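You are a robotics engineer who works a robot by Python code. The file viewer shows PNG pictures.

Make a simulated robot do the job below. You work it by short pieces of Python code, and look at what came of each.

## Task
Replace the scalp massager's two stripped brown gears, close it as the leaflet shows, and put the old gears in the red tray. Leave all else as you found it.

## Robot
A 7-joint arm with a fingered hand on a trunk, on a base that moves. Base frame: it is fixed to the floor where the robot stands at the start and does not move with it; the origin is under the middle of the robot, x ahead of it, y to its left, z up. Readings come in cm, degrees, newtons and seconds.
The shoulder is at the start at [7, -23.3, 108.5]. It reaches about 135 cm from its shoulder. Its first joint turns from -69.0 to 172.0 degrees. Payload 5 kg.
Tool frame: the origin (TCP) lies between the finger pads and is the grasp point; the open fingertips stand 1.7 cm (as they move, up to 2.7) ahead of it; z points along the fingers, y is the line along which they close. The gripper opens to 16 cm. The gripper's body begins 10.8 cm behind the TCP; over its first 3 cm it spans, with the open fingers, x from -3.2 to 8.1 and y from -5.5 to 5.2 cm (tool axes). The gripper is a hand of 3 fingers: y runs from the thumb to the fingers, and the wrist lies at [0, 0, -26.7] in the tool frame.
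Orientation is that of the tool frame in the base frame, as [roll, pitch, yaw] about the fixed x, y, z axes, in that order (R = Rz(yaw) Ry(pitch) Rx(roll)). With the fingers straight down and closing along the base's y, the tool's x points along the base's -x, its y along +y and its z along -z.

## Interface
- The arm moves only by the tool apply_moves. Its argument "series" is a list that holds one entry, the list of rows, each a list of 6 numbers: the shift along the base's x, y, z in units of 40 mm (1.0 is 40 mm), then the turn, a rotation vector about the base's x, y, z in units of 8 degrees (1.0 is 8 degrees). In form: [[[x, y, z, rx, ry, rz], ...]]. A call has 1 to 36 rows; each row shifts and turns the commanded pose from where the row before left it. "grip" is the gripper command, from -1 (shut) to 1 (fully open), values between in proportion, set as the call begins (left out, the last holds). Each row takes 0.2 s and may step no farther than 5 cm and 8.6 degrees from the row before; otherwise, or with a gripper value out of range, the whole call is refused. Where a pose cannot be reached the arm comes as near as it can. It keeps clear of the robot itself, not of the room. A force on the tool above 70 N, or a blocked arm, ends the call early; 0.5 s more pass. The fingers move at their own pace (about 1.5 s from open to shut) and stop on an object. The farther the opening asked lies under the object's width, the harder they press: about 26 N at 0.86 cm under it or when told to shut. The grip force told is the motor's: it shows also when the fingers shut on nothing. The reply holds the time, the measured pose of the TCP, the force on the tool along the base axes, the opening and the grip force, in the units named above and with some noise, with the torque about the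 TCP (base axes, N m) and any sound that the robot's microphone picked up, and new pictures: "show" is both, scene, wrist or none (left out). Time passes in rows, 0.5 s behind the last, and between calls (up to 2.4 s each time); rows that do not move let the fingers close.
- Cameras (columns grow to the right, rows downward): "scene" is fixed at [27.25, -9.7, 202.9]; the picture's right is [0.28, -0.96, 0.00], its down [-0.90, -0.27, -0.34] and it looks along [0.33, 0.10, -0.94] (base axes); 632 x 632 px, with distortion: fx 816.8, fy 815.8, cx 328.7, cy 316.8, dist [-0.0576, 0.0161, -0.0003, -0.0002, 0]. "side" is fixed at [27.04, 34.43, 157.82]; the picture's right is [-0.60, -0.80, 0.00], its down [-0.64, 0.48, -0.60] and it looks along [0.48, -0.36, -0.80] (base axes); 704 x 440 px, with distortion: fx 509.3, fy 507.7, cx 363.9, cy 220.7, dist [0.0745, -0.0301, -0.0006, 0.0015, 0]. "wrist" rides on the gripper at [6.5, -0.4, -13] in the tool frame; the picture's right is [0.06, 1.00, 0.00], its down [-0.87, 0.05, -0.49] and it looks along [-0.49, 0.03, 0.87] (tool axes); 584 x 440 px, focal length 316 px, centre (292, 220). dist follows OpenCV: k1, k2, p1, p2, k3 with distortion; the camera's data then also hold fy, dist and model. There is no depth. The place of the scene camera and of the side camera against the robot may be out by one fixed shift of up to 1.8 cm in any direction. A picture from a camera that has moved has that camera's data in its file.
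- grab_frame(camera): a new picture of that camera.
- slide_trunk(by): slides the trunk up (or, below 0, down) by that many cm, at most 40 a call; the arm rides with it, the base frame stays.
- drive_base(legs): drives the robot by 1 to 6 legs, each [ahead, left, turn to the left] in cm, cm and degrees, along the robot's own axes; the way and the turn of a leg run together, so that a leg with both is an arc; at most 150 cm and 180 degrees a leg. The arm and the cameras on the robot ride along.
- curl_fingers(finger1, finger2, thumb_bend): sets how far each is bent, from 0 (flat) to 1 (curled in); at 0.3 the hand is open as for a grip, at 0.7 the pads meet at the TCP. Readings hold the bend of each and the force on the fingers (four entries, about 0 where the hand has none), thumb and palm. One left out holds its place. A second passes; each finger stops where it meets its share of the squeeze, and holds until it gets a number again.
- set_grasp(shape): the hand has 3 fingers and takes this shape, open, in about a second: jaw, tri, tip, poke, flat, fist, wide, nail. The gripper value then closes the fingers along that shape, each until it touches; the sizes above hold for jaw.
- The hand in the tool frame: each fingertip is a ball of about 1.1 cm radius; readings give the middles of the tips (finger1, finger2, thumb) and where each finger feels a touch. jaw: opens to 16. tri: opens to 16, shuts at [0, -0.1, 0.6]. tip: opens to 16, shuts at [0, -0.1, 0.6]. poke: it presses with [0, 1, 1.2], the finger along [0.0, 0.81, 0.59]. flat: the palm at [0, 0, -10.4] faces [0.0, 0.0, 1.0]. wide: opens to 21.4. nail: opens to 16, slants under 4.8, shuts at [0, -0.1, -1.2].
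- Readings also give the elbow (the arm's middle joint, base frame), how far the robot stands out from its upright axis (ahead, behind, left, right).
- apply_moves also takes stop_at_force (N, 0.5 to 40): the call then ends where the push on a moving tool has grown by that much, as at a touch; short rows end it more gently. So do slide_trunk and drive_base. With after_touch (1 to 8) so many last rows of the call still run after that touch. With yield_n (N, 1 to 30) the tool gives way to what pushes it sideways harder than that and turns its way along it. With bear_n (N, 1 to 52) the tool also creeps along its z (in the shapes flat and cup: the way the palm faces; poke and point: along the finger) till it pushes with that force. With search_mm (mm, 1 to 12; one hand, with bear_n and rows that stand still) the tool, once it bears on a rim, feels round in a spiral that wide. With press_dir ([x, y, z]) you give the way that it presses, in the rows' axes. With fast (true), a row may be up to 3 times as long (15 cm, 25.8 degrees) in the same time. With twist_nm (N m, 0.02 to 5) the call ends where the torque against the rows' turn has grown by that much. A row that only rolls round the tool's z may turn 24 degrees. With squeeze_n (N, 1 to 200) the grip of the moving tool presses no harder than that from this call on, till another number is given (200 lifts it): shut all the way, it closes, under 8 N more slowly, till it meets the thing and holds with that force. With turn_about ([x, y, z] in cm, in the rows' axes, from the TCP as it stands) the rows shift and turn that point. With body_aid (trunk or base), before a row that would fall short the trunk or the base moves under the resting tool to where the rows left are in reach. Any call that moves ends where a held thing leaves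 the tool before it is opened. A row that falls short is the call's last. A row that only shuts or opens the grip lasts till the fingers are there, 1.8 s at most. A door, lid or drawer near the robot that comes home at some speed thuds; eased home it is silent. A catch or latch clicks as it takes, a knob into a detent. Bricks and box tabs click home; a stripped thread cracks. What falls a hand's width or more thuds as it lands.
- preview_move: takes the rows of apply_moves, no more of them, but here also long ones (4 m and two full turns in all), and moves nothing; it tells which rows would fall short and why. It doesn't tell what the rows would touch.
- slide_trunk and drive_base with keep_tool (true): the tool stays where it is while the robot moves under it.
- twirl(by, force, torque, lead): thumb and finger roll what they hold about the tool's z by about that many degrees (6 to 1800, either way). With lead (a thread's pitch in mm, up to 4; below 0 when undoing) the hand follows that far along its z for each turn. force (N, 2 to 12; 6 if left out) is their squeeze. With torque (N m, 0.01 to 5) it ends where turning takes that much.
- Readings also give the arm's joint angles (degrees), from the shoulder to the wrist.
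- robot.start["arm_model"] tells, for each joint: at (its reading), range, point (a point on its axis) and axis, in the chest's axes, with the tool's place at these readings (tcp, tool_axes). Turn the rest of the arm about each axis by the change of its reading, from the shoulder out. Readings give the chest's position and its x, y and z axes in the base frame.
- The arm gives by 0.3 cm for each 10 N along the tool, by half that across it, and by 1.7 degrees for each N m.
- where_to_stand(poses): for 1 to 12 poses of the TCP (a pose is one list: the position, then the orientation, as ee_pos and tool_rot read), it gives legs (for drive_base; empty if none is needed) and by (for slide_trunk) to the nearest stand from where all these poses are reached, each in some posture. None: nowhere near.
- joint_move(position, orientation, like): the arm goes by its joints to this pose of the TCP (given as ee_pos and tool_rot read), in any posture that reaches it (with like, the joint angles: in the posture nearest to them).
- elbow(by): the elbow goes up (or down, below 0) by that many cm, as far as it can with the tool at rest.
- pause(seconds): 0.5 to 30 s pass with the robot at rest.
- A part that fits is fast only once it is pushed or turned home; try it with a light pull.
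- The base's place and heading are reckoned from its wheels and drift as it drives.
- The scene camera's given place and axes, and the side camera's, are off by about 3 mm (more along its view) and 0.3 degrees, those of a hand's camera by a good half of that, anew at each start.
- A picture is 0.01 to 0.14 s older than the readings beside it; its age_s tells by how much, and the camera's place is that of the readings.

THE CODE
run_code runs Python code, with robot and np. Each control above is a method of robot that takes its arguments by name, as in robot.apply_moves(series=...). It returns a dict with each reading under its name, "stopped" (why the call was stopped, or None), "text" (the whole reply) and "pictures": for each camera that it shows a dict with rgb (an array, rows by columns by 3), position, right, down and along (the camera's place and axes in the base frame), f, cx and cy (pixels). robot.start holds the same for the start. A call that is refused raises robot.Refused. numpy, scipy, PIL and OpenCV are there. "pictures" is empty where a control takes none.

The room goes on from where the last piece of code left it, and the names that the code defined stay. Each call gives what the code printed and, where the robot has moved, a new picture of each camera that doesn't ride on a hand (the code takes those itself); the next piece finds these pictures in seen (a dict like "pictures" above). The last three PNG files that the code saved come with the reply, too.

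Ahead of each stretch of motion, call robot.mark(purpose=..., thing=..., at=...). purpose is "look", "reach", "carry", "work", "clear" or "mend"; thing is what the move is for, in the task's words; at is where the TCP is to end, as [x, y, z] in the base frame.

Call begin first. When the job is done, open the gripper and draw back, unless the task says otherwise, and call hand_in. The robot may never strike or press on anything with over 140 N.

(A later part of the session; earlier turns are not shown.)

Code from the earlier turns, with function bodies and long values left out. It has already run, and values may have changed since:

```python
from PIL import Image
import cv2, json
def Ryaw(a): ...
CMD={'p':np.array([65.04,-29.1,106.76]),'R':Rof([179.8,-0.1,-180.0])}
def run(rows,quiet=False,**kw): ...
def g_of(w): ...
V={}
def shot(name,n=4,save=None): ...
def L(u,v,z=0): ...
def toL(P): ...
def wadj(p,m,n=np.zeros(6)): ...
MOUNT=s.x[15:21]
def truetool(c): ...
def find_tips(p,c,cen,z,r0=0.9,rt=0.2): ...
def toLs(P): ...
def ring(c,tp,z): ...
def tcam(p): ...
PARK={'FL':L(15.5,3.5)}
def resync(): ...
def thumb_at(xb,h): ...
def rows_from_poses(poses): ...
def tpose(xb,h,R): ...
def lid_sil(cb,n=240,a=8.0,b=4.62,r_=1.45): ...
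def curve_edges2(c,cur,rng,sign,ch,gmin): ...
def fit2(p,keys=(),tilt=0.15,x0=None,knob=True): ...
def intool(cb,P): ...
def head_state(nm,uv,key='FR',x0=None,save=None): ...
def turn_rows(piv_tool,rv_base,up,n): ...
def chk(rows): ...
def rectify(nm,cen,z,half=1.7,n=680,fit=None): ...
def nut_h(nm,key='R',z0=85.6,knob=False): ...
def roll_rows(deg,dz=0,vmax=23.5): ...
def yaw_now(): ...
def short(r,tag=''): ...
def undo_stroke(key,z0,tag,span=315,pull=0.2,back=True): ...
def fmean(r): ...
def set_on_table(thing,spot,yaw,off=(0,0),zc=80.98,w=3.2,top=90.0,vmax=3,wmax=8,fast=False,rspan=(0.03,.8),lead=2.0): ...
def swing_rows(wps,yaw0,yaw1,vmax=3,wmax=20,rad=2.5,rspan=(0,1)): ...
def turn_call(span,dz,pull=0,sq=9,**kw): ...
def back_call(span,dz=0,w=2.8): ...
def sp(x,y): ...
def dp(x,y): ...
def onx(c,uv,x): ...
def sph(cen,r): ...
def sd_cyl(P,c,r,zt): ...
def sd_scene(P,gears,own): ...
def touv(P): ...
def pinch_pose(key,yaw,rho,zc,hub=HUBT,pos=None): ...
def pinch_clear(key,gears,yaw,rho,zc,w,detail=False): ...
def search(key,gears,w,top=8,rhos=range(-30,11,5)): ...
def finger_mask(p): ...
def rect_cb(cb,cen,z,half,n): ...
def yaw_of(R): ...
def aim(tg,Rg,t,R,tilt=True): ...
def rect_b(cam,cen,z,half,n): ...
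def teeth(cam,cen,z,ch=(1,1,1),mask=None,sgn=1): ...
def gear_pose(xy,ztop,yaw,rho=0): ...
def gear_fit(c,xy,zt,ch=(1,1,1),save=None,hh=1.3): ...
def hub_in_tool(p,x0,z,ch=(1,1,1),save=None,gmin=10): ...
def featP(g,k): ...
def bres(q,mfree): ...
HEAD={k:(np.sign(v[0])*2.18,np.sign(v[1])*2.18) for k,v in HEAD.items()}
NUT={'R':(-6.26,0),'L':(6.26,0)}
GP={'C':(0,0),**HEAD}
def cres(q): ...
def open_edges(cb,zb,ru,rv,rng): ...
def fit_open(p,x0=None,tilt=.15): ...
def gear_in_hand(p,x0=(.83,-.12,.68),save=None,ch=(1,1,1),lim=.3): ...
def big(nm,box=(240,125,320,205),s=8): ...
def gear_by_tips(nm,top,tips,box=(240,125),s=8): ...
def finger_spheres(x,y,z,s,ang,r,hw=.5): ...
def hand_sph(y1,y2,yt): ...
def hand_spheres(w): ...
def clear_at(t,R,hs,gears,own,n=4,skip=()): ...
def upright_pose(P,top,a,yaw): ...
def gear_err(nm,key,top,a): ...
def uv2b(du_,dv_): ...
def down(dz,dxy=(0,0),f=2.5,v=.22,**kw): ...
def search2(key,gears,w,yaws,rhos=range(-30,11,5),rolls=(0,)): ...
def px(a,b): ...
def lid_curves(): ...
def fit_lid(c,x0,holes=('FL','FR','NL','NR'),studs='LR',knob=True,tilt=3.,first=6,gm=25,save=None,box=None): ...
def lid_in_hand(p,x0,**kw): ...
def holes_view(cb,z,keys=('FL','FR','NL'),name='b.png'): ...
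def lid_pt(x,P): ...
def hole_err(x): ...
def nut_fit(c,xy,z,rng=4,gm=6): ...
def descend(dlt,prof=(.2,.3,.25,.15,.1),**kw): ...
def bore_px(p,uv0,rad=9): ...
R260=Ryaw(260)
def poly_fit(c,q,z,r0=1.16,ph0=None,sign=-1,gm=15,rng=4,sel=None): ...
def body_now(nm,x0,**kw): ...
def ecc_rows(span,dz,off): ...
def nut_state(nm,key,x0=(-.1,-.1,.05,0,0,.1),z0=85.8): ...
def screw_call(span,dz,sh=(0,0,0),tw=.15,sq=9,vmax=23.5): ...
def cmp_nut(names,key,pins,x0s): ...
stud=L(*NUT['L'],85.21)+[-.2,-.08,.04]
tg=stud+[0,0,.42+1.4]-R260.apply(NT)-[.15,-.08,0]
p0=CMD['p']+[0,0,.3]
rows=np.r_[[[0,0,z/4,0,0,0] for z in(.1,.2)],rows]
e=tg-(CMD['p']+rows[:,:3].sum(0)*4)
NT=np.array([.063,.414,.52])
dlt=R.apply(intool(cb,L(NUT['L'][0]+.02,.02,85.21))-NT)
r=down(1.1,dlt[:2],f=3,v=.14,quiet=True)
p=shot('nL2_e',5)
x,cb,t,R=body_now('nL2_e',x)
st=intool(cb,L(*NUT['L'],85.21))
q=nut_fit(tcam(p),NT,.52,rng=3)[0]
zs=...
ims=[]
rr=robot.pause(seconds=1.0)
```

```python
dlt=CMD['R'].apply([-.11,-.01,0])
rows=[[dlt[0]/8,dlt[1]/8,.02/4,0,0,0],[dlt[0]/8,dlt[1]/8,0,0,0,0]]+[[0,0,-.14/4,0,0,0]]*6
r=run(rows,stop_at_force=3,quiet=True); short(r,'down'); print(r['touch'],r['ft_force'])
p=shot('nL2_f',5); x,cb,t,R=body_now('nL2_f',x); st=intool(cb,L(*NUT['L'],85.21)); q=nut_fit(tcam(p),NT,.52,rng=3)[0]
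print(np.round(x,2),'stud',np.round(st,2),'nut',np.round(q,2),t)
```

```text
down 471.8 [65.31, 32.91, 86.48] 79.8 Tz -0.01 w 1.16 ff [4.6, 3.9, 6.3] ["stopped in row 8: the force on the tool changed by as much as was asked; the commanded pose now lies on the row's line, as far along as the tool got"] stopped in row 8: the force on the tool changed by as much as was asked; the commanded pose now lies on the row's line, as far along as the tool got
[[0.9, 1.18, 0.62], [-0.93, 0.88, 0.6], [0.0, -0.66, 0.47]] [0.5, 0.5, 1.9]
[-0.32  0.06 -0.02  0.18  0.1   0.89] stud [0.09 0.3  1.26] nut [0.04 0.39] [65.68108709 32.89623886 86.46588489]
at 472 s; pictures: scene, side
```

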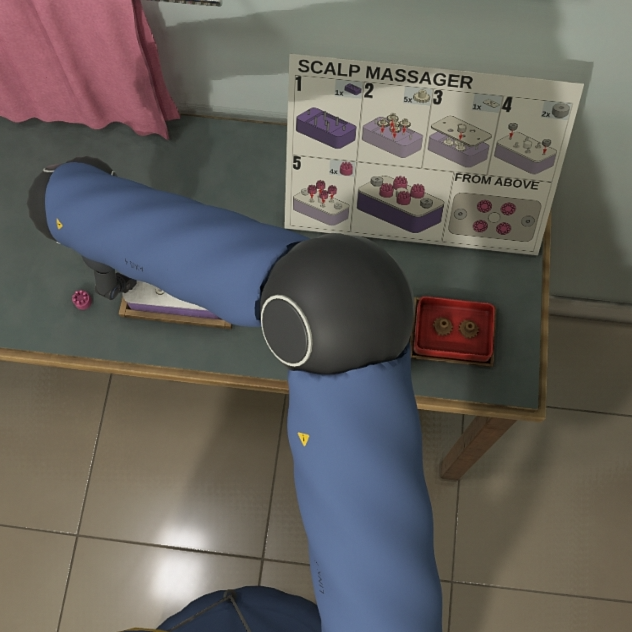

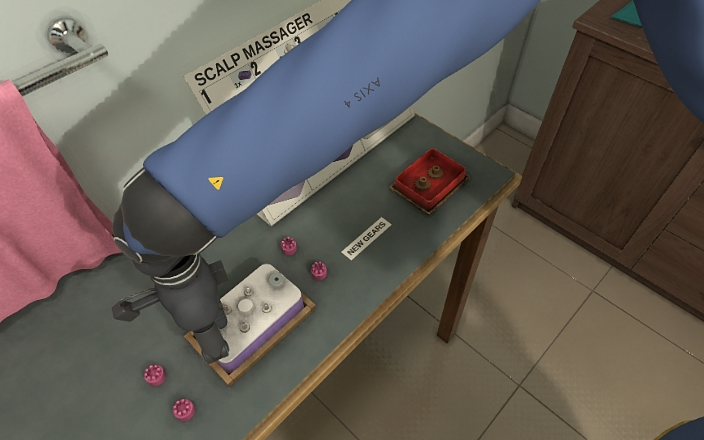

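```python
CMD['p'][2]=86.42
robot.mark(purpose='work',thing='left thumb nut: screw it on',at=[65.7,32.9,86.2])
rows=ecc_rows(-315,-.09,[.03,.38]); chk(rows)
r=run(np.r_[rows,np.zeros((2,6))],fast=True,twist_nm=.18,quiet=True); short(r,'turn'); print(r['touch'])
p=shot('nL2_s1',4,'w.png'); k,cb,t,R=nut_state('nL2_s1','L',[-.3,0,.02,0,0,.6],85.9)
r=run(np.r_[[[0,0,.1/4,0,0,0],[0,0,.11/4,0,0,0]],np.zeros((3,6))],quiet=True); short(r,'pull'); print(r['touch'])
```

```text
turn 475.7 [65.36, 32.41, 86.48] 124.7 Tz -0.01 w 1.08 ff [5.8, 7.4, 6.6] ['mean force: [3.15, 0.78, 0.54]'] 
[[0.91, 1.17, 0.55], [-0.92, 0.99, 0.58], [0.05, -0.72, 0.52]]
nL2_s1 body [-0.29 -0.18  0.13  0.67] top z 86.05 lat -0.04 r 0.326 in tool [0.09 0.41 0.33]
pull 476.8 [65.43, 32.49, 86.55] 124.8 Tz 0.01 w 1.09 ff [5.1, 6.6, 7.1] ['mean force: [2.52, -0.96, -2.18]'] 
[[0.89, 1.25, 0.6], [-0.9, 0.99, 0.63], [0.01, -0.63, 0.52]]
at 477 s; pictures: scene, side, w.png
```

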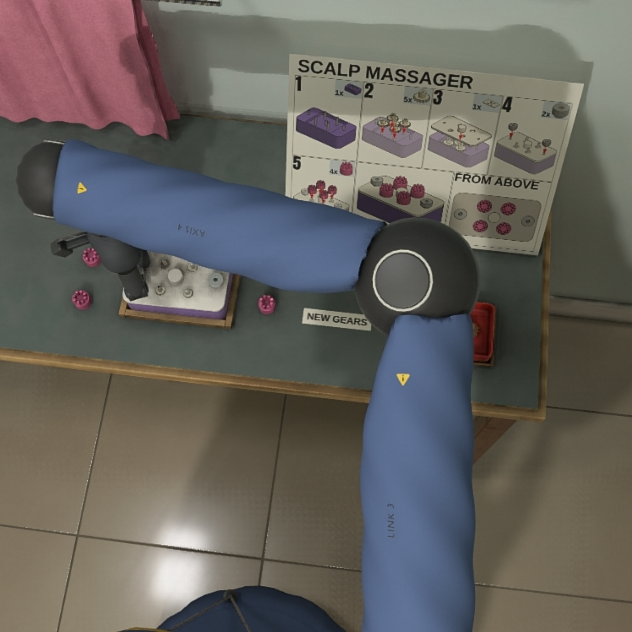

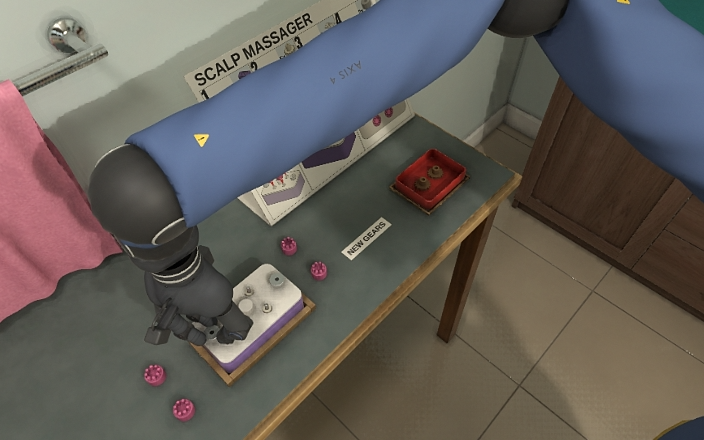

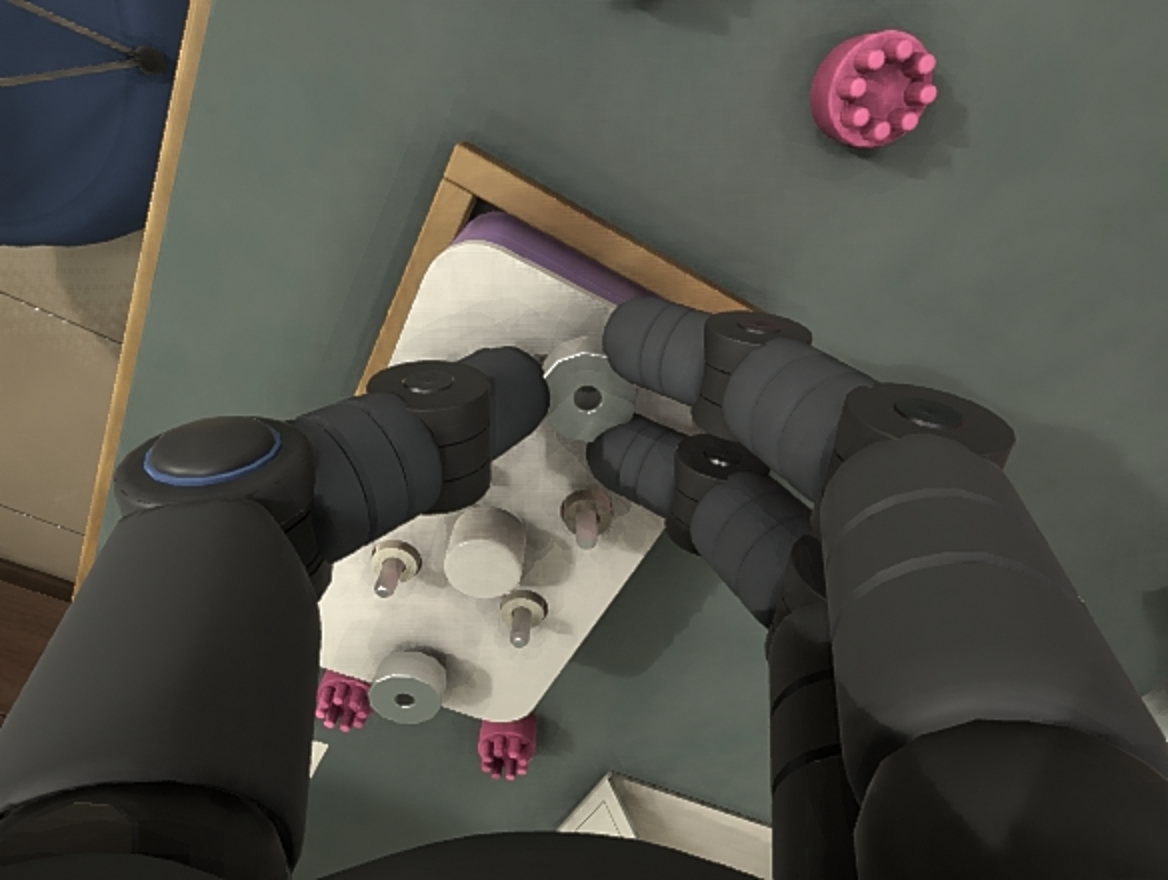

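```python
sh=CMD['R'].apply([.05,.40,0])+[.04,0,0]; sh[2]=-.2
rows=np.r_[np.zeros((1,6)),roll_rows(315)]; rows[1,:3]+=sh/8; rows[2,:3]+=sh/8
r=run(rows,grip=g_of(2.9),fast=True,quiet=True); short(r,'back'); print(r.get('touch'))
p=shot('nL2_b1',4,'w.png'); k,cb,t,R=nut_state('nL2_b1','L',[-.3,-.05,.02,0,0,.6],85.9); print(t)
nut_state('nL_se','L',[-.13,-.04,.02,0,0,-.2],86.0);
```

```text
back 481.7 [65.78, 32.91, 86.37] 80.1 Tz -0.01 w 2.82 ff [0.1, 0.0, 0.0] [] 
None
nL2_b1 body [-0.23 -0.06 -0.05  0.92] top z 85.96 lat -0.08 r 0.331 in tool [-0.09  0.01  0.39]
[66.07382316 33.00156054 86.34988496]
nL_se body [-0.13 -0.04  0.02 -0.2 ] top z 86.25 lat 0.09 r 0.333 in tool [ 0.03 -0.06  0.27]
at 482 s; pictures: scene, side, w.png
```

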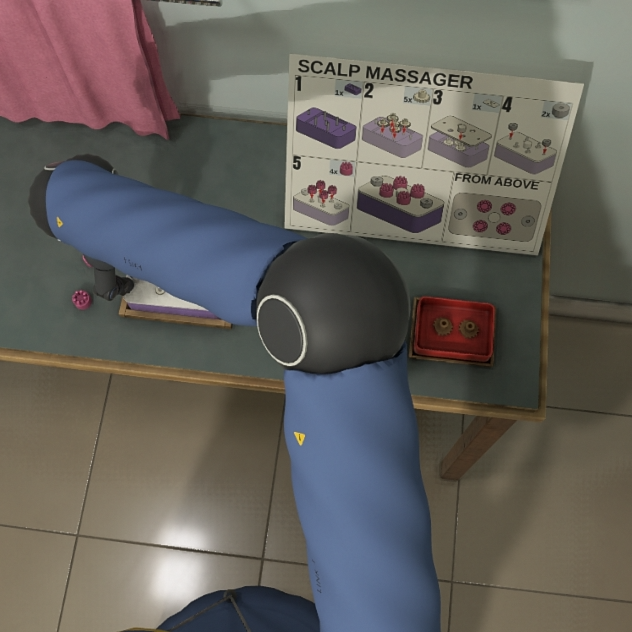

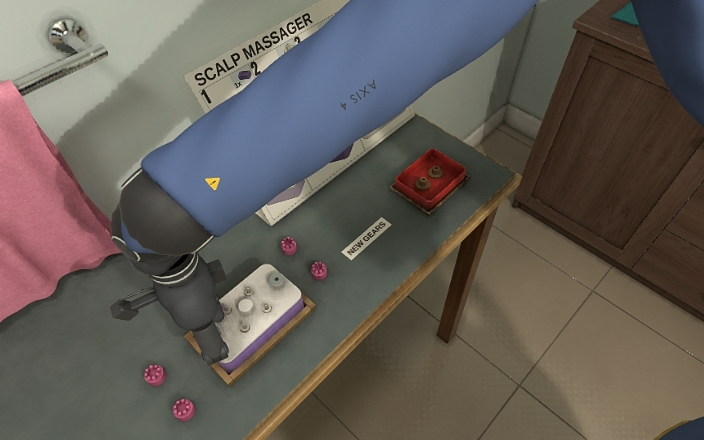

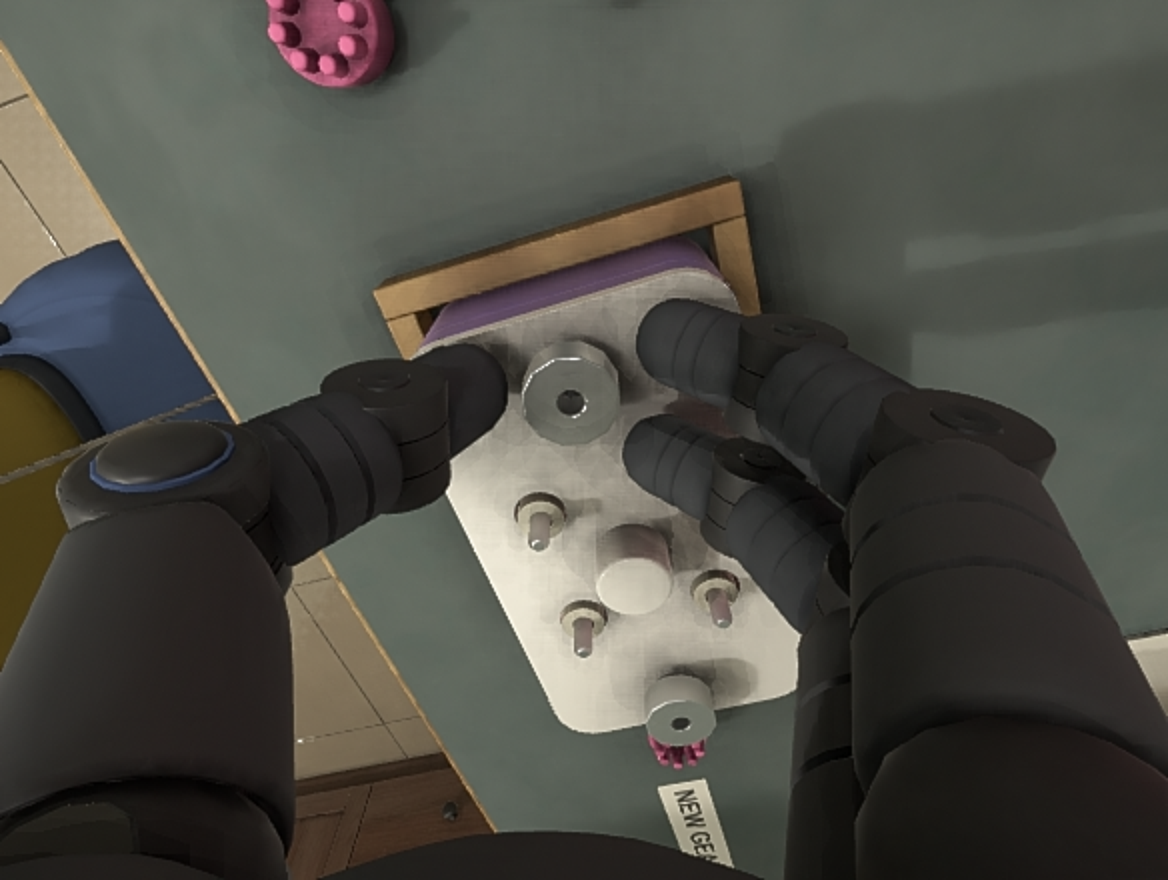

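```python
x0=[-.25,-.06,0,0,0,.8]
for i in(2,3,4):
    sh=R.apply([k[0]*.6,k[1]*.6,0]); sh[2]=np.clip(86.36-t[2],-.1,.2)*.8
    r=screw_call(-315,-.08,sh if np.abs(sh).max()>.04 else (0,0,0),tw=.13,vmax=23.5 if i<4 else 20)
    if r['stopped']: break
    r=back_call(315,.08,2.8); print(r.get('touch'))
    p=shot('nL2_b%d'%i,3,'w.png'); k,cb,t,R=nut_state('nL2_b%d'%i,'L',x0,85.8); print(np.round(t,2))
    if np.abs(k[:2]).max()>.25: break
```

```text
turn 486.3 [65.68, 32.73, 86.28] 124.8 Tz 0.03 w 1.1 ff [4.6, 6.3, 8.4] [] 
   F [0.8, -0.8, 1.1]
back 491.1 [65.63, 32.72, 86.35] 80.4 Tz 0.02 w 2.84 ff [0.0, 0.0, 0.1] [] 
None
nL2_b2 body [-0.26 -0.07 -0.01  0.73] top z 85.88 lat -0.07 r 0.332 in tool [0.1  0.07 0.44]
[65.98 32.83 86.32]
turn 495.8 [65.88, 32.75, 86.38] 124.9 Tz 0.05 w 1.37 ff [3.5, 5.0, 7.6] [] 
   F [-0.1, -2.1, 1.4]
back 500.6 [65.77, 32.83, 86.45] 80.1 Tz 0.01 w 2.84 ff [0.0, 0.0, 0.0] [] 
None
nL2_b3 body [-0.22 -0.04 -0.01  0.63] top z 85.80 lat -0.07 r 0.327 in tool [0.01 0.07 0.6 ]
[65.99 32.92 86.4 ]
turn 505.6 [65.92, 32.76, 86.28] 124.7 Tz 0.04 w 1.25 ff [5.7, 4.4, 6.5] [] 
   F [-0.1, 1.1, 1.5]
back 510.6 [65.88, 32.88, 86.44] 80.0 Tz -0.01 w 2.97 ff [0.0, 0.0, 0.1] [] 
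None
nL2_b4 body [-0.28 -0.1  -0.03  0.64] top z 85.69 lat -0.08 r 0.330 in tool [-0.09 -0.04  0.73]
[66.13 33.   86.42]
at 511 s; pictures: scene, side, w.png
```

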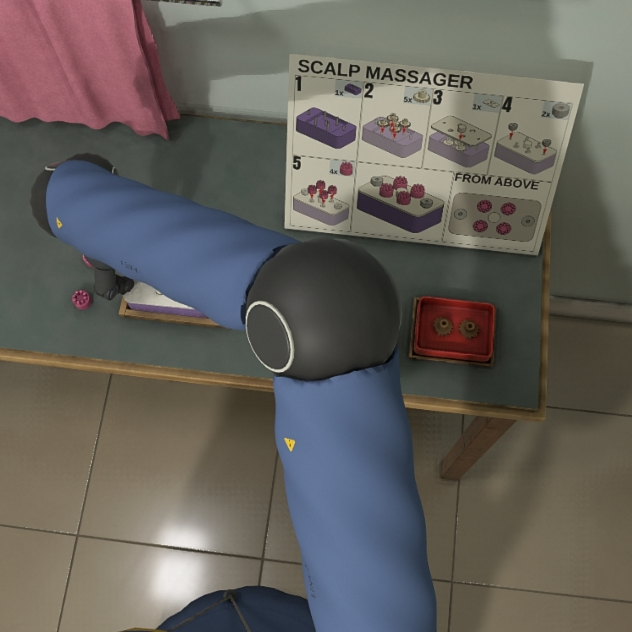

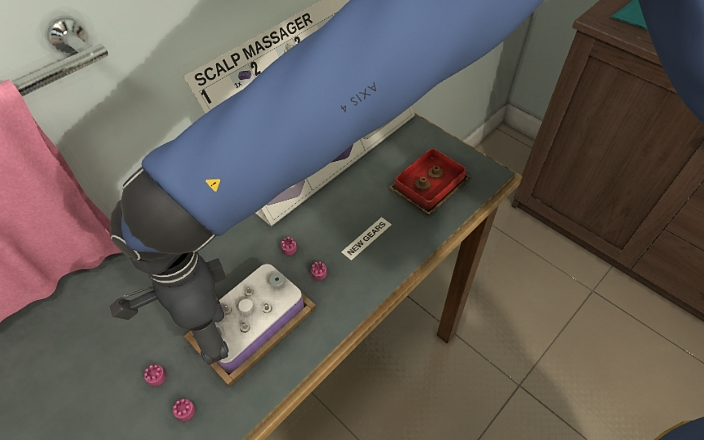

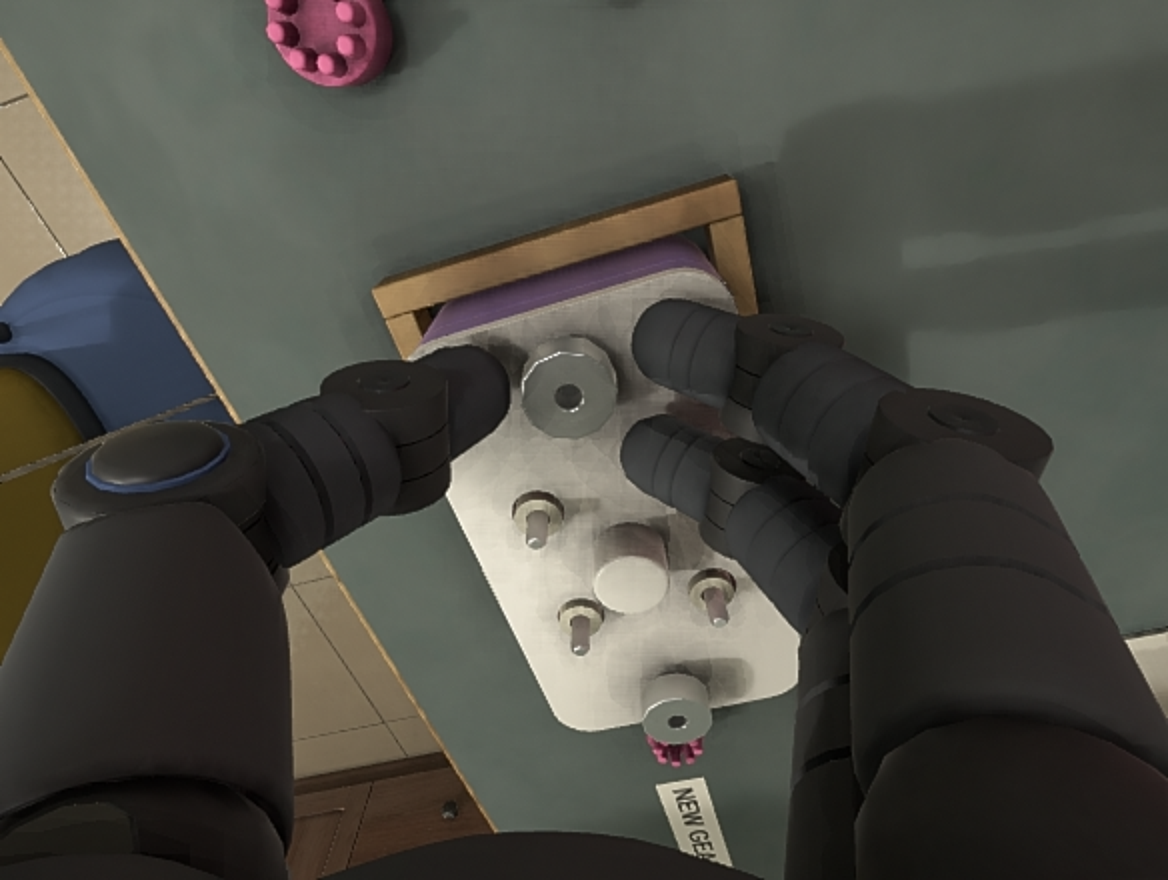

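```python
sh=R.apply([k[0]*.6,k[1]*.6,0]); sh[2]=-.13
r=screw_call(-315,-.07,sh,tw=.12,vmax=16); print(r.get('touch'),r['ft_torque'])
p=shot('nL2_e5',3,'w.png'); k,cb,t,R=nut_state('nL2_e5','L',[-.25,-.1,0,0,0,.6],85.65)
```

```text
turn 515.9 [65.83, 32.8, 86.33] 125.2 Tz 0.16 w 1.24 ff [7.5, 6.9, 6.3] ['stopped in row 23: the torque grew by the amount asked; the commanded pose is now the measured one'] stopped in row 23: the torque grew by the amount asked; the commanded pose is now the measured one
   F [0.8, 3.0, 0.4]
[[0.72, 0.68, 0.58], [-1.04, 0.81, 0.67], [-0.03, -1.15, 0.42]] [0.03, -0.02, 0.16]
nL2_e5 body [-0.14 -0.16  0.09  0.26] top z 85.75 lat -0.03 r 0.323 in tool [-0.1  -0.02  0.49]
at 516 s; pictures: scene, side, w.png
```

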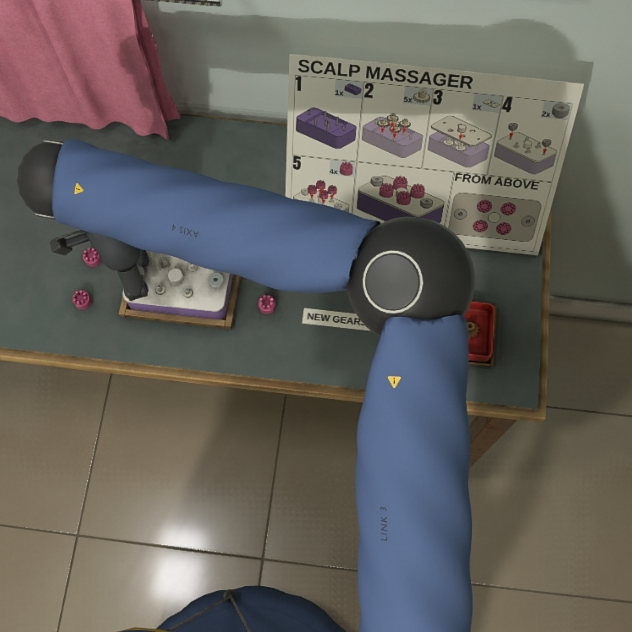

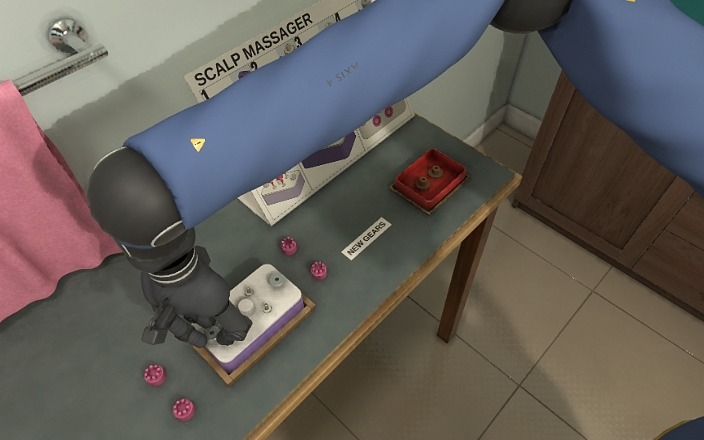

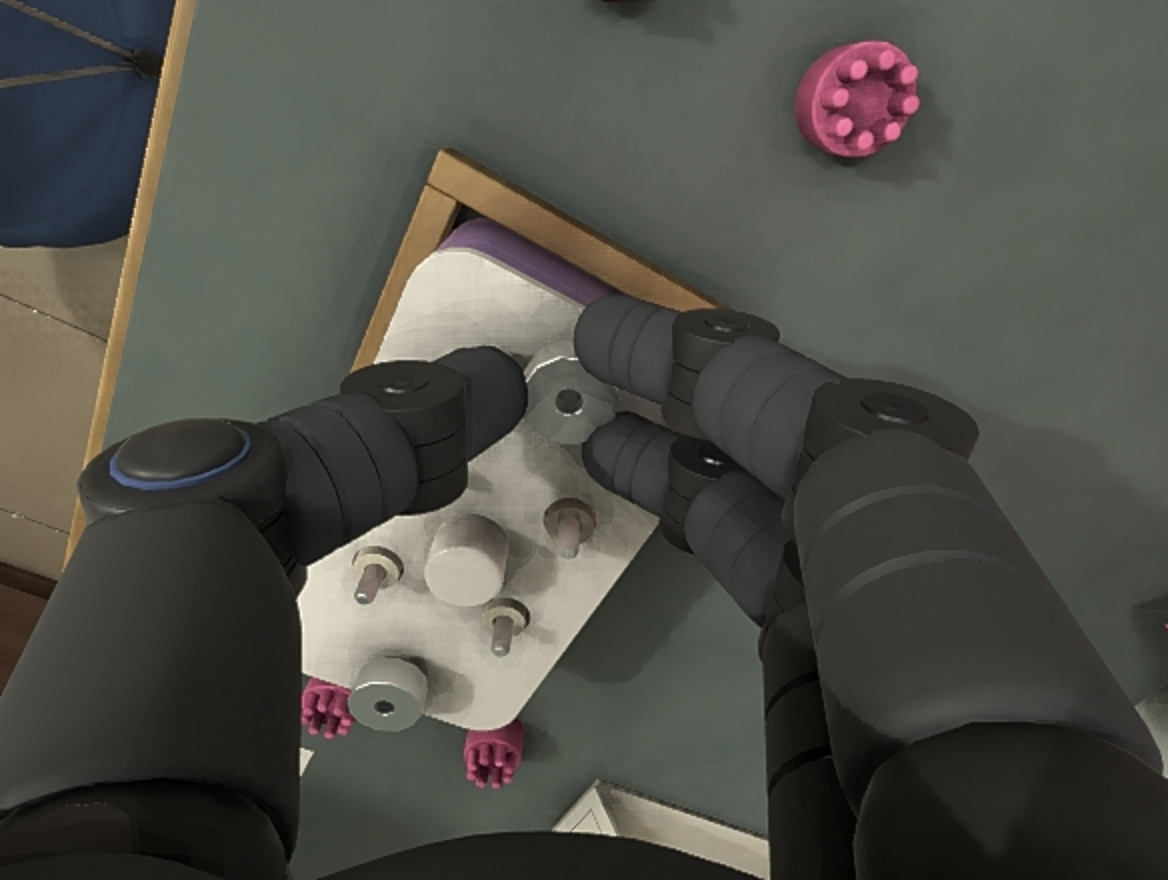

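```python
resync()
S_,r_,w_=hand_spheres(2.6); print(np.round(np.c_[S_,r_][w_==0],2)); print(np.round(np.c_[S_,r_][w_==2],2))
print([k for k in V if any(s in k.lower() for s in('fr_','fl_','nl_','nr_','park'))])
```

```text
[[ 1.5   2.32  0.62  1.08]
 [ 1.5   2.63  0.23  1.08]
 [ 1.5   2.95 -0.16  1.08]
 [ 1.5   3.26 -0.55  1.08]
 [ 1.5   3.58 -0.93  1.08]
 [ 1.5   3.99 -1.44  1.28]
 [ 1.5   4.59 -2.18  1.23]
 [ 1.    2.12  1.82  0.12]
 [ 1.5   2.12  1.82  0.12]
 [ 2.    2.12  1.82  0.12]
 [ 1.    2.7   1.57  0.12]
 [ 1.5   2.7   1.57  0.12]
 [ 2.    2.7   1.57  0.12]
 [ 1.    3.19  1.32  0.12]
 [ 1.5   3.19  1.32  0.12]
 [ 2.    3.19  1.32  0.12]
 [ 1.    3.51  0.94  0.12]
 [ 1.5   3.51  0.94  0.12]
 [ 2.    3.51  0.94  0.12]]
[[ 0.   -2.5   0.53  1.12]
 [ 0.   -2.7   0.07  1.12]
 [ 0.   -2.91 -0.38  1.12]
 [ 0.   -3.11 -0.84  1.12]
 [ 0.   -3.31 -1.3   1.12]
 [ 0.   -3.58 -1.89  1.32]
 [ 0.   -3.96 -2.76  1.27]
 [-0.6  -2.62  1.74  0.12]
 [ 0.   -2.62  1.74  0.12]
 [ 0.6  -2.62  1.74  0.12]
 [-0.6  -3.12  1.35  0.12]
 [ 0.   -3.12  1.35  0.12]
 [ 0.6  -3.12  1.35  0.12]
 [-0.6  -3.52  0.99  0.12]
 [ 0.   -3.52  0.99  0.12]
 [ 0.6  -3.52  0.99  0.12]
 [-0.6  -3.73  0.53  0.12]
 [ 0.   -3.73  0.53  0.12]
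 [ 0.6  -3.73  0.53  0.12]]
['fr_now', 'fr_pinch3', 'fr_pinch3b', 'fr_rock3', 'fr_rock4', 'fr_lift', 'fr_re', 'fr_3f', 'fr_parked', 'nR_h', 'nR_p', 'nR_r', 'nR_c', 'nR_g', 'nR_t', 'nR_t2', 'nR_o', 'nR_w1', 'nR_s1', 'nR_s2g', 'nR_s2', 'nR_s3', 'nR_s3e', 'nR_s4', 'nR_s5', 'nR_se', 'nR_up', 'nR_parked', 'nL_h', 'nL_s1', 'nL_s2', 'nL_s3', 'nL_s4', 'nL_s5', 'nL_se', 'nL_parked', 'lid_parked']
at 516 s; pictures: none, as the robot has not moved
```

```python
def hand_full(w):
    S,r,who=hand_spheres(w); y=w/2+1.02; yt=-(w/2+1.2)
    ex=[((x,y+dy,z),1.35,i) for i,x in enumerate((1.5,-1.5)) for dy,z in((2.8,-3.4),(3.1,-4.8),(3,-6.5))]+[((0,yt-dy,z),1.6,2) for dy,z in((1.9,-4),(2.3,-5.5),(2.3,-7))]
    return np.vstack([S,[e[0] for e in ex]]),np.r_[r,[e[1] for e in ex]],np.r_[who,[e[2] for e in ex]]
def sd_closed(P,heads,own,parked=()):
    d={'knob':sd_cyl(P,(0,0),1.08,85.65)}
    for k in NUT: d['nut'+k]=sd_cyl(P,NUT[k],1.2,85.62)
    for k in HEAD:
        if k==own: continue
        if k in heads: d['head'+k]=np.minimum(sd_cyl(P,HEAD[k],1.34,86.0),sd_cyl(P,HEAD[k],1.1,86.85))
        else: d['pin'+k]=np.minimum(sd_cyl(P,HEAD[k],.27,85.65),sd_cyl(P,HEAD[k],.69,84.48))
    return d
def sd_table(P,parked):
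    d={}
    for k in parked: d['p'+k]=sd_cyl(P,toL(PARK[k])[:2],1.34,81.6)
    a=np.maximum(np.abs(P[...,0])-8,np.abs(P[...,1])-4.6); b=P[...,2]-84.2; d['body']=np.where((a>0)&(b>0),np.hypot(a,b),np.maximum(a,b))
    a=np.maximum(np.abs(P[...,0])-9.2,np.abs(P[...,1])-5.8); b=P[...,2]-80.6; d['frame']=np.where((a>0)&(b>0),np.hypot(a,b),np.maximum(a,b))
    for k in NUT: d['nut'+k]=sd_cyl(P,NUT[k],1.2,85.62)
    return d
HT=np.array([0,.25,0])
def clr_place(k,yaw,heads,w=2.5,z=86.25):
    R=Ryaw(yaw); t=L(*HEAD[k],z)-R.apply(HT); S,r,who=hand_full(w); d=sd_closed(touv(t+R.apply(S)),heads,k); return min((round(float((v-r).min()),2),n) for n,v in d.items())
def clr_pick(k,yaw,parked,w=3.3):
    R=Ryaw(yaw); t=np.r_[PARK[k][:2],81.05]-R.apply(HT); S,r,who=hand_full(w); d=sd_table(touv(t+R.apply(S)),[q for q in parked if q!=k]); return min((round(float((v-r).min()),2),n) for n,v in d.items())
ys=np.arange(-55,261,5)
def ranges(vals,thr):
    out=[];s=None
    for y,v in zip(ys,vals):
        if v>=thr and s is None: s=y;b=(v,y)
        if s is not None:
            if v>=thr: b=max(b,(v,y)); e=y
            else: out.append((int(s),int(e),float(b[0]),int(b[1]))); s=None
    if s is not None: out.append((int(s),int(e),float(b[0]),int(b[1])))
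    return out
import itertools
for k in HEAD:
    print(k,'pick',ranges([clr_pick(k,y,list(HEAD))[0] for y in ys],.5))
    oth=[q for q in HEAD if q!=k]
    for n in range(4):
        for hs in itertools.combinations(oth,n):
            print('   ',hs,ranges([clr_place(k,y,hs)[0] for y in ys],-.1))
```

```text
FL pick [(-55, 260, 2.8, -40)]
    () [(25, 55, 0.33, 40), (240, 260, 0.64, 255)]
    ('FR',) [(40, 55, 0.13, 45), (255, 260, 0.24, 260)]
    ('NL',) [(25, 35, 0.1, 30), (240, 250, 0.13, 245)]
    ('NR',) [(25, 55, 0.33, 40), (240, 260, 0.64, 255)]
    ('FR', 'NL') []
    ('FR', 'NR') [(40, 55, 0.13, 45), (255, 260, 0.24, 260)]
    ('NL', 'NR') [(25, 35, 0.1, 30), (240, 250, 0.13, 245)]
    ('FR', 'NL', 'NR') []
FR pick [(-55, -30, 1.3, -55), (70, 175, 1.69, 145), (230, 260, 1.97, 255)]
    () [(-55, -40, 0.63, -55), (145, 175, 0.34, 160)]
    ('FL',) [(-55, -55, 0.03, -55), (145, 160, 0.13, 155)]
    ('NL',) [(-55, -40, 0.63, -55), (145, 175, 0.34, 160)]
    ('NR',) [(-50, -40, 0.15, -45), (165, 175, 0.09, 170)]
    ('FL', 'NL') [(-55, -55, 0.03, -55), (145, 160, 0.13, 155)]
    ('FL', 'NR') []
    ('NL', 'NR') [(-50, -40, 0.15, -45), (165, 175, 0.09, 170)]
    ('FL', 'NL', 'NR') []
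NL pick [(-55, 260, 2.75, 60)]
    () [(-35, -5, 0.34, -20), (100, 140, 0.63, 125)]
    ('FL',) [(-15, -5, 0.09, -10), (130, 140, 0.15, 135)]
    ('FR',) [(-35, -5, 0.34, -20), (100, 140, 0.63, 125)]
    ('NR',) [(-35, -20, 0.13, -25), (100, 125, 0.23, 115)]
    ('FL', 'FR') [(-15, -5, 0.09, -10), (130, 140, 0.15, 135)]
    ('FL', 'NR') []
    ('FR', 'NR') [(-35, -20, 0.13, -25), (100, 125, 0.23, 115)]
    ('FL', 'FR', 'NR') []
NR pick [(-55, -50, 0.98, -55), (65, 155, 2.04, 130), (225, 260, 1.37, 240)]
    () [(60, 100, 0.64, 75), (205, 235, 0.33, 220)]
    ('FL',) [(60, 100, 0.64, 75), (205, 235, 0.33, 220)]
    ('FR',) [(60, 70, 0.13, 65), (205, 215, 0.1, 210)]
    ('NL',) [(75, 100, 0.24, 80), (220, 235, 0.13, 225)]
    ('FL', 'FR') [(60, 70, 0.13, 65), (205, 215, 0.1, 210)]
    ('FL', 'NL') [(75, 100, 0.24, 80), (220, 235, 0.13, 225)]
    ('FR', 'NL') []
    ('FL', 'FR', 'NL') []
at 516 s; pictures: none, as the robot has not moved
```

```python
for k in HEAD:
    oth=[q for q in HEAD if q!=k]
    for w,z in((1.6,86.25),(2.1,86.25),(1.6,86.5),(2.1,86.5)):
        vals=[(clr_place(k,y,oth,w,z),y) for y in np.arange(-55,261,2)]
        a=max(v for v in vals if v[1]<100); b=max(v for v in vals if v[1]>=100)
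        print(k,w,z,a,b)
r_=V['fr_3f']['r']; print(r_['ee_pos'],r_['tool_rot'],r_['fingertips'],r_.get('touch'),r_['finger forces'],r_['gripper_width'])
r_=V['fr_parked']['r']; print(r_['ee_pos'],r_['tool_rot'],r_['gripper_width'])
print([k for k in V if not k.startswith(('n','g','lid'))])
```

```text
FL 1.6 86.25 ((-0.04, 'headNL'), np.int64(37)) ((-0.03, 'headFR'), np.int64(253))
FL 2.1 86.25 ((-0.11, 'headNL'), np.int64(39)) ((-0.1, 'headFR'), np.int64(251))
FL 1.6 86.5 ((-0.01, 'headFR'), np.int64(37)) ((-0.03, 'headNL'), np.int64(253))
FL 2.1 86.5 ((-0.06, 'headFR'), np.int64(37)) ((-0.08, 'headNL'), np.int64(253))
FR 1.6 86.25 ((-0.04, 'headFL'), np.int64(-53)) ((-0.03, 'headFL'), np.int64(163))
FR 2.1 86.25 ((-0.11, 'headFL'), np.int64(-51)) ((-0.1, 'headNR'), np.int64(161))
FR 1.6 86.5 ((-0.01, 'headNR'), np.int64(-53)) ((-0.03, 'headFL'), np.int64(163))
FR 2.1 86.5 ((-0.06, 'headNR'), np.int64(-53)) ((-0.08, 'headNR'), np.int64(161))
NL 1.6 86.25 ((-0.03, 'headFL'), np.int64(-17)) ((-0.04, 'headNR'), np.int64(127))
NL 2.1 86.25 ((-0.1, 'headFL'), np.int64(-19)) ((-0.11, 'headNR'), np.int64(129))
NL 1.6 86.5 ((-0.03, 'headNR'), np.int64(-17)) ((-0.01, 'headFL'), np.int64(127))
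NL 2.1 86.5 ((-0.08, 'headNR'), np.int64(-17)) ((-0.06, 'headFL'), np.int64(127))
NR 1.6 86.25 ((-0.03, 'headFR'), np.int64(73)) ((-0.04, 'headFR'), np.int64(217))
NR 2.1 86.25 ((-0.1, 'headNL'), np.int64(71)) ((-0.11, 'headFR'), np.int64(219))
NR 1.6 86.5 ((-0.03, 'headFR'), np.int64(73)) ((-0.01, 'headNL'), np.int64(217))
NR 2.1 86.5 ((-0.08, 'headNL'), np.int64(71)) ((-0.06, 'headNL'), np.int64(217))
[69.51, 25.01, 89.2] [179.9, 0.0, -14.4] [[1.51, 1.68, 0.64], [-1.53, 1.56, 0.55], [0.04, -1.85, 0.57]] [[0.87, 1.0, 0.69], [-0.92, 0.92, 0.66], [0.03, -0.97, 0.59]] [5.8, 5.0, 0.1, 0.0, 11.3, 0.1] 1.34
[76.1, 14.18, 81.0] [179.8, -0.3, -59.9] 2.82
['a1', 'W0', 'a2', 'a3', 'a4', 'a5', 'a6', 'a7', 'a8', 'a9', 'a10', 'a11', 'a12', 'a13', 'a14', 'a15', 'a16', 'a17', 'a18', 'a19', 'b1', 'b2', 'b3', 'b4', 'c1', 'c2', 'c3', 'c4', 'c5', 'c6', 'c7', 'c8', 'c9', 'c10', 'd1', 'd2', 'e1', 'e2', 'e3', 'e4', 'e5', 'e6', 'e7', 'e8', 'e9', 'e10', 'e11', 'fr_now', 'fr_pinch3', 'fr_pinch3b', 'fr_rock3', 'fr_rock4', 'fr_lift', 'fr_re', 'fr_3f', 'fr_parked']
at 516 s; pictures: none, as the robot has not moved
```

```python
def seated_head(p,cb,k,z0=86.85):
    tp=find_tips(p,cb,L(*HEAD[k]),z0)
    if len(tp)<5: return None
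    f=ring(cb,tp,z0); q=f[:2]; d=(cb['position'][:2]-q)/(cb['position'][2]-z0); e=L(*HEAD[k])[:2]-q
    dz=e@d/(d@d); lat=(e[0]*d[1]-e[1]*d[0])/np.linalg.norm(d); rr=f[2]*(1-dz/(cb['position'][2]-z0))
    return dict(n=len(tp),z=round(z0+dz,2),lat=round(lat,2),r=round(rr,3),d=round(np.linalg.norm(d),2),z_by_r=round(cb['position'][2]-(cb['position'][2]-z0)*.89/f[2],2))
for nm in('a1','a2','a3','a4','a5','a6','b1','c1','d1'):
    try:
        p_=V[nm]; x_,cb_,q_=fit_lid(wadj(p_,MOUNT),[0,0,.03,0,0,0],studs='',tilt=.3,knob=False,holes=(),first=6)
        print(nm,np.round(x_,2),round(q_,2),round(yaw_of(truetool(cb_)[1])),np.round(truetool(cb_)[0],1))
        for k in HEAD:
            s_=seated_head(p_,cb_,k)
            if s_: print('    ',k,{a:float(b) for a,b in s_.items()})
    except Exception as e: print(nm,'x',e)
```

```text
a1 [-0.04 -0.02  0.1  -0.2  -0.11  0.03] 0.95 65 [65.  24.3 95.1]
     FL {'n': 8.0, 'z': 86.78, 'lat': 0.01, 'r': 0.877, 'd': 0.59, 'z_by_r': 86.45}
     FR {'n': 5.0, 'z': 87.15, 'lat': -0.0, 'r': 1.007, 'd': 0.47, 'z_by_r': 89.6}
     NL {'n': 8.0, 'z': 86.77, 'lat': -0.01, 'r': 0.89, 'd': 0.49, 'z_by_r': 86.77}
     NR {'n': 7.0, 'z': 86.79, 'lat': -0.0, 'r': 0.897, 'd': 0.31, 'z_by_r': 86.96}
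a2 [-0.03 -0.05  0.04 -0.07  0.06  0.14] 0.99 41 [69.4 29.6 89.1]
     FL {'n': 8.0, 'z': 86.81, 'lat': -0.02, 'r': 0.894, 'd': 0.38, 'z_by_r': 86.87}
     FR {'n': 8.0, 'z': 86.76, 'lat': -0.01, 'r': 0.894, 'd': 0.33, 'z_by_r': 86.82}
     NL {'n': 8.0, 'z': 86.88, 'lat': -0.03, 'r': 0.883, 'd': 0.21, 'z_by_r': 86.75}
     NR {'n': 8.0, 'z': 86.55, 'lat': 0.01, 'r': 0.903, 'd': 0.09, 'z_by_r': 86.78}
a3 [ 0.    0.04 -0.04 -0.13  0.03  0.15] 0.97 41 [69.1 29.5 86.3]
     FL {'n': 8.0, 'z': 86.83, 'lat': -0.01, 'r': 0.894, 'd': 0.5, 'z_by_r': 86.89}
     FR {'n': 8.0, 'z': 86.8, 'lat': -0.0, 'r': 0.892, 'd': 0.43, 'z_by_r': 86.83}
     NL {'n': 8.0, 'z': 86.86, 'lat': -0.02, 'r': 0.887, 'd': 0.27, 'z_by_r': 86.81}
     NR {'n': 8.0, 'z': 86.69, 'lat': 0.0, 'r': 0.894, 'd': 0.12, 'z_by_r': 86.74}
a4 [-0.09  0.01  0.12  0.13 -0.07  0.12] 0.98 41 [69.1 29.5 86.1]
     FL {'n': 8.0, 'z': 86.86, 'lat': -0.05, 'r': 0.893, 'd': 0.49, 'z_by_r': 86.91}
     FR {'n': 8.0, 'z': 86.77, 'lat': -0.03, 'r': 0.892, 'd': 0.43, 'z_by_r': 86.8}
     NL {'n': 8.0, 'z': 86.92, 'lat': -0.02, 'r': 0.879, 'd': 0.26, 'z_by_r': 86.77}
     NR {'n': 8.0, 'z': 86.55, 'lat': -0.01, 'r': 0.905, 'd': 0.12, 'z_by_r': 86.76}
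a5 [-0.03 -0.01  0.03  0.04 -0.05  0.21] 0.98 41 [69.3 29.5 86. ]
     FL {'n': 8.0, 'z': 86.85, 'lat': -0.08, 'r': 0.897, 'd': 0.49, 'z_by_r': 86.95}
     FR {'n': 8.0, 'z': 86.76, 'lat': -0.03, 'r': 0.895, 'd': 0.43, 'z_by_r': 86.83}
     NL {'n': 8.0, 'z': 86.91, 'lat': -0.03, 'r': 0.882, 'd': 0.27, 'z_by_r': 86.79}
     NR {'n': 8.0, 'z': 86.47, 'lat': -0.0, 'r': 0.911, 'd': 0.11, 'z_by_r': 86.76}
a6 [-0.3  -0.03  0.53 -0.29 -2.06  0.22] 0.91 41 [69.3 29.5 86.2]
     FL {'n': 8.0, 'z': 87.03, 'lat': -0.12, 'r': 0.883, 'd': 0.46, 'z_by_r': 86.93}
     FR {'n': 8.0, 'z': 86.65, 'lat': -0.05, 'r': 0.913, 'd': 0.37, 'z_by_r': 86.97}
     NL {'n': 8.0, 'z': 87.07, 'lat': -0.07, 'r': 0.863, 'd': 0.27, 'z_by_r': 86.68}
     NR {'n': 8.0, 'z': 85.43, 'lat': 0.06, 'r': 0.986, 'd': 0.08, 'z_by_r': 86.79}
b1 [-0.12 -0.01 -0.01 -0.07 -0.04 -0.02] 0.96 95 [64.7 29.2 89.2]
     FR {'n': 8.0, 'z': 86.8, 'lat': -0.02, 'r': 0.894, 'd': 0.31, 'z_by_r': 86.87}
     NL {'n': 8.0, 'z': 86.84, 'lat': -0.05, 'r': 0.904, 'd': 0.38, 'z_by_r': 87.07}
     NR {'n': 8.0, 'z': 86.93, 'lat': -0.03, 'r': 0.886, 'd': 0.1, 'z_by_r': 86.87}
c1 [-0.11 -0.04  0.03  0.05  0.03  0.17] 0.97 226 [64.9 24.  89.2]
     FR {'n': 8.0, 'z': 86.81, 'lat': 0.01, 'r': 0.891, 'd': 0.24, 'z_by_r': 86.83}
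     NL {'n': 6.0, 'z': 87.13, 'lat': 0.15, 'r': 0.968, 'd': 0.32, 'z_by_r': 88.34}
     NR {'n': 8.0, 'z': 86.92, 'lat': 0.0, 'r': 0.894, 'd': 0.39, 'z_by_r': 86.99}
d1 [-0.13 -0.14 -0.04 -0.   -0.03  0.05] 1.0 125 [65.4 13.9 84.8]
at 516 s; pictures: none, as the robot has not moved
```

```python
ZBR_=86.80; HT=np.array([0,.22,0])
robot.mark(purpose='clear',thing='left thumb nut',at=(CMD['p']+[0,0,2]).tolist())
r=run([[0]*6,[0,0,.4/4,0,0,0],[0,0,.8/4,0,0,0]],grip=g_of(3.0),quiet=True); short(r,'open')
p=shot('nL2_done',3); nut_state('nL2_done','L',[-.2,-.15,.03,0,0,.3],85.62)
def head_table(nm,guess,z=81.5):
    p=V[nm]; c=wadj(p,MOUNT); best=None
    for dx,dy in((0,0),(.3,0),(-.3,0),(0,.3),(0,-.3)):
        tp=find_tips(p,c,np.array(guess[:2])+[dx,dy],z)
        if best is None or len(tp)>len(best): best=tp
    f=ring(c,best,z); tp=find_tips(p,c,f[:2],z); f=ring(c,tp,z); t,R=truetool(c); k=R.inv().apply(np.r_[f[:2],z]-t)
    print(nm,'ring',np.round(f,3),len(tp),'z by r %.2f'%(c['position'][2]-(c['position'][2]-z)*.892/f[2]),'in tool',np.round(k,2)); return f[:2],k,t,R
def to_head(k,y0,y1,name,via=None,top=88.6):
    R1=Ryaw(y1); tg=np.r_[PARK[k][:2],0]-R1.apply(HT)
    robot.mark(purpose='reach',thing=name,at=[tg[0],tg[1],81.05])
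    p0=CMD['p']; d=(tg-p0)[:2]; d/=np.linalg.norm(d)
    wps=[np.r_[p0[:2]+d*.8,top]]+([] if via is None else via)+[np.r_[tg[:2]-d*1.2,top-.3],np.r_[tg[:2],86.3],np.r_[tg[:2],84.1]]
    rows=swing_rows(wps,y0,y1,vmax=2.8,wmax=8.3,rad=2.5,rspan=(.08,.8)); chk(rows); return rows
y0=yaw_of(CMD['R']); y0=y0-360 if y0>180 else y0
rows=to_head('NL',y0,-20,'near-left pink head'); print(len(rows))
r=run(rows,grip=g_of(3.3),quiet=True); short(r,'hover')
p=shot('hNL_h',4,'w.png'); q,k,t,R=head_table('hNL_h',PARK['NL'])
```

```text
open 517.7 [65.78, 32.82, 87.62] 125.3 Tz -0.02 w 3.0 ff [0.1, 0.1, 0.1] [] 
nL2_done body [-0.2  -0.09  0.09  0.3 ] top z 85.77 lat -0.04 r 0.327 in tool [-0.09  0.05  1.73]
8
hover 520.3 [60.44, 41.12, 84.11] 160.0 Tz 0.01 w 3.38 ff [0.1, 0.0, 0.0] [] 
hNL_h ring [60.509 41.304  0.893] 8 z by r 81.52 in tool [-0.12  0.14  2.58]
at 520 s; pictures: scene, side, w.png
```

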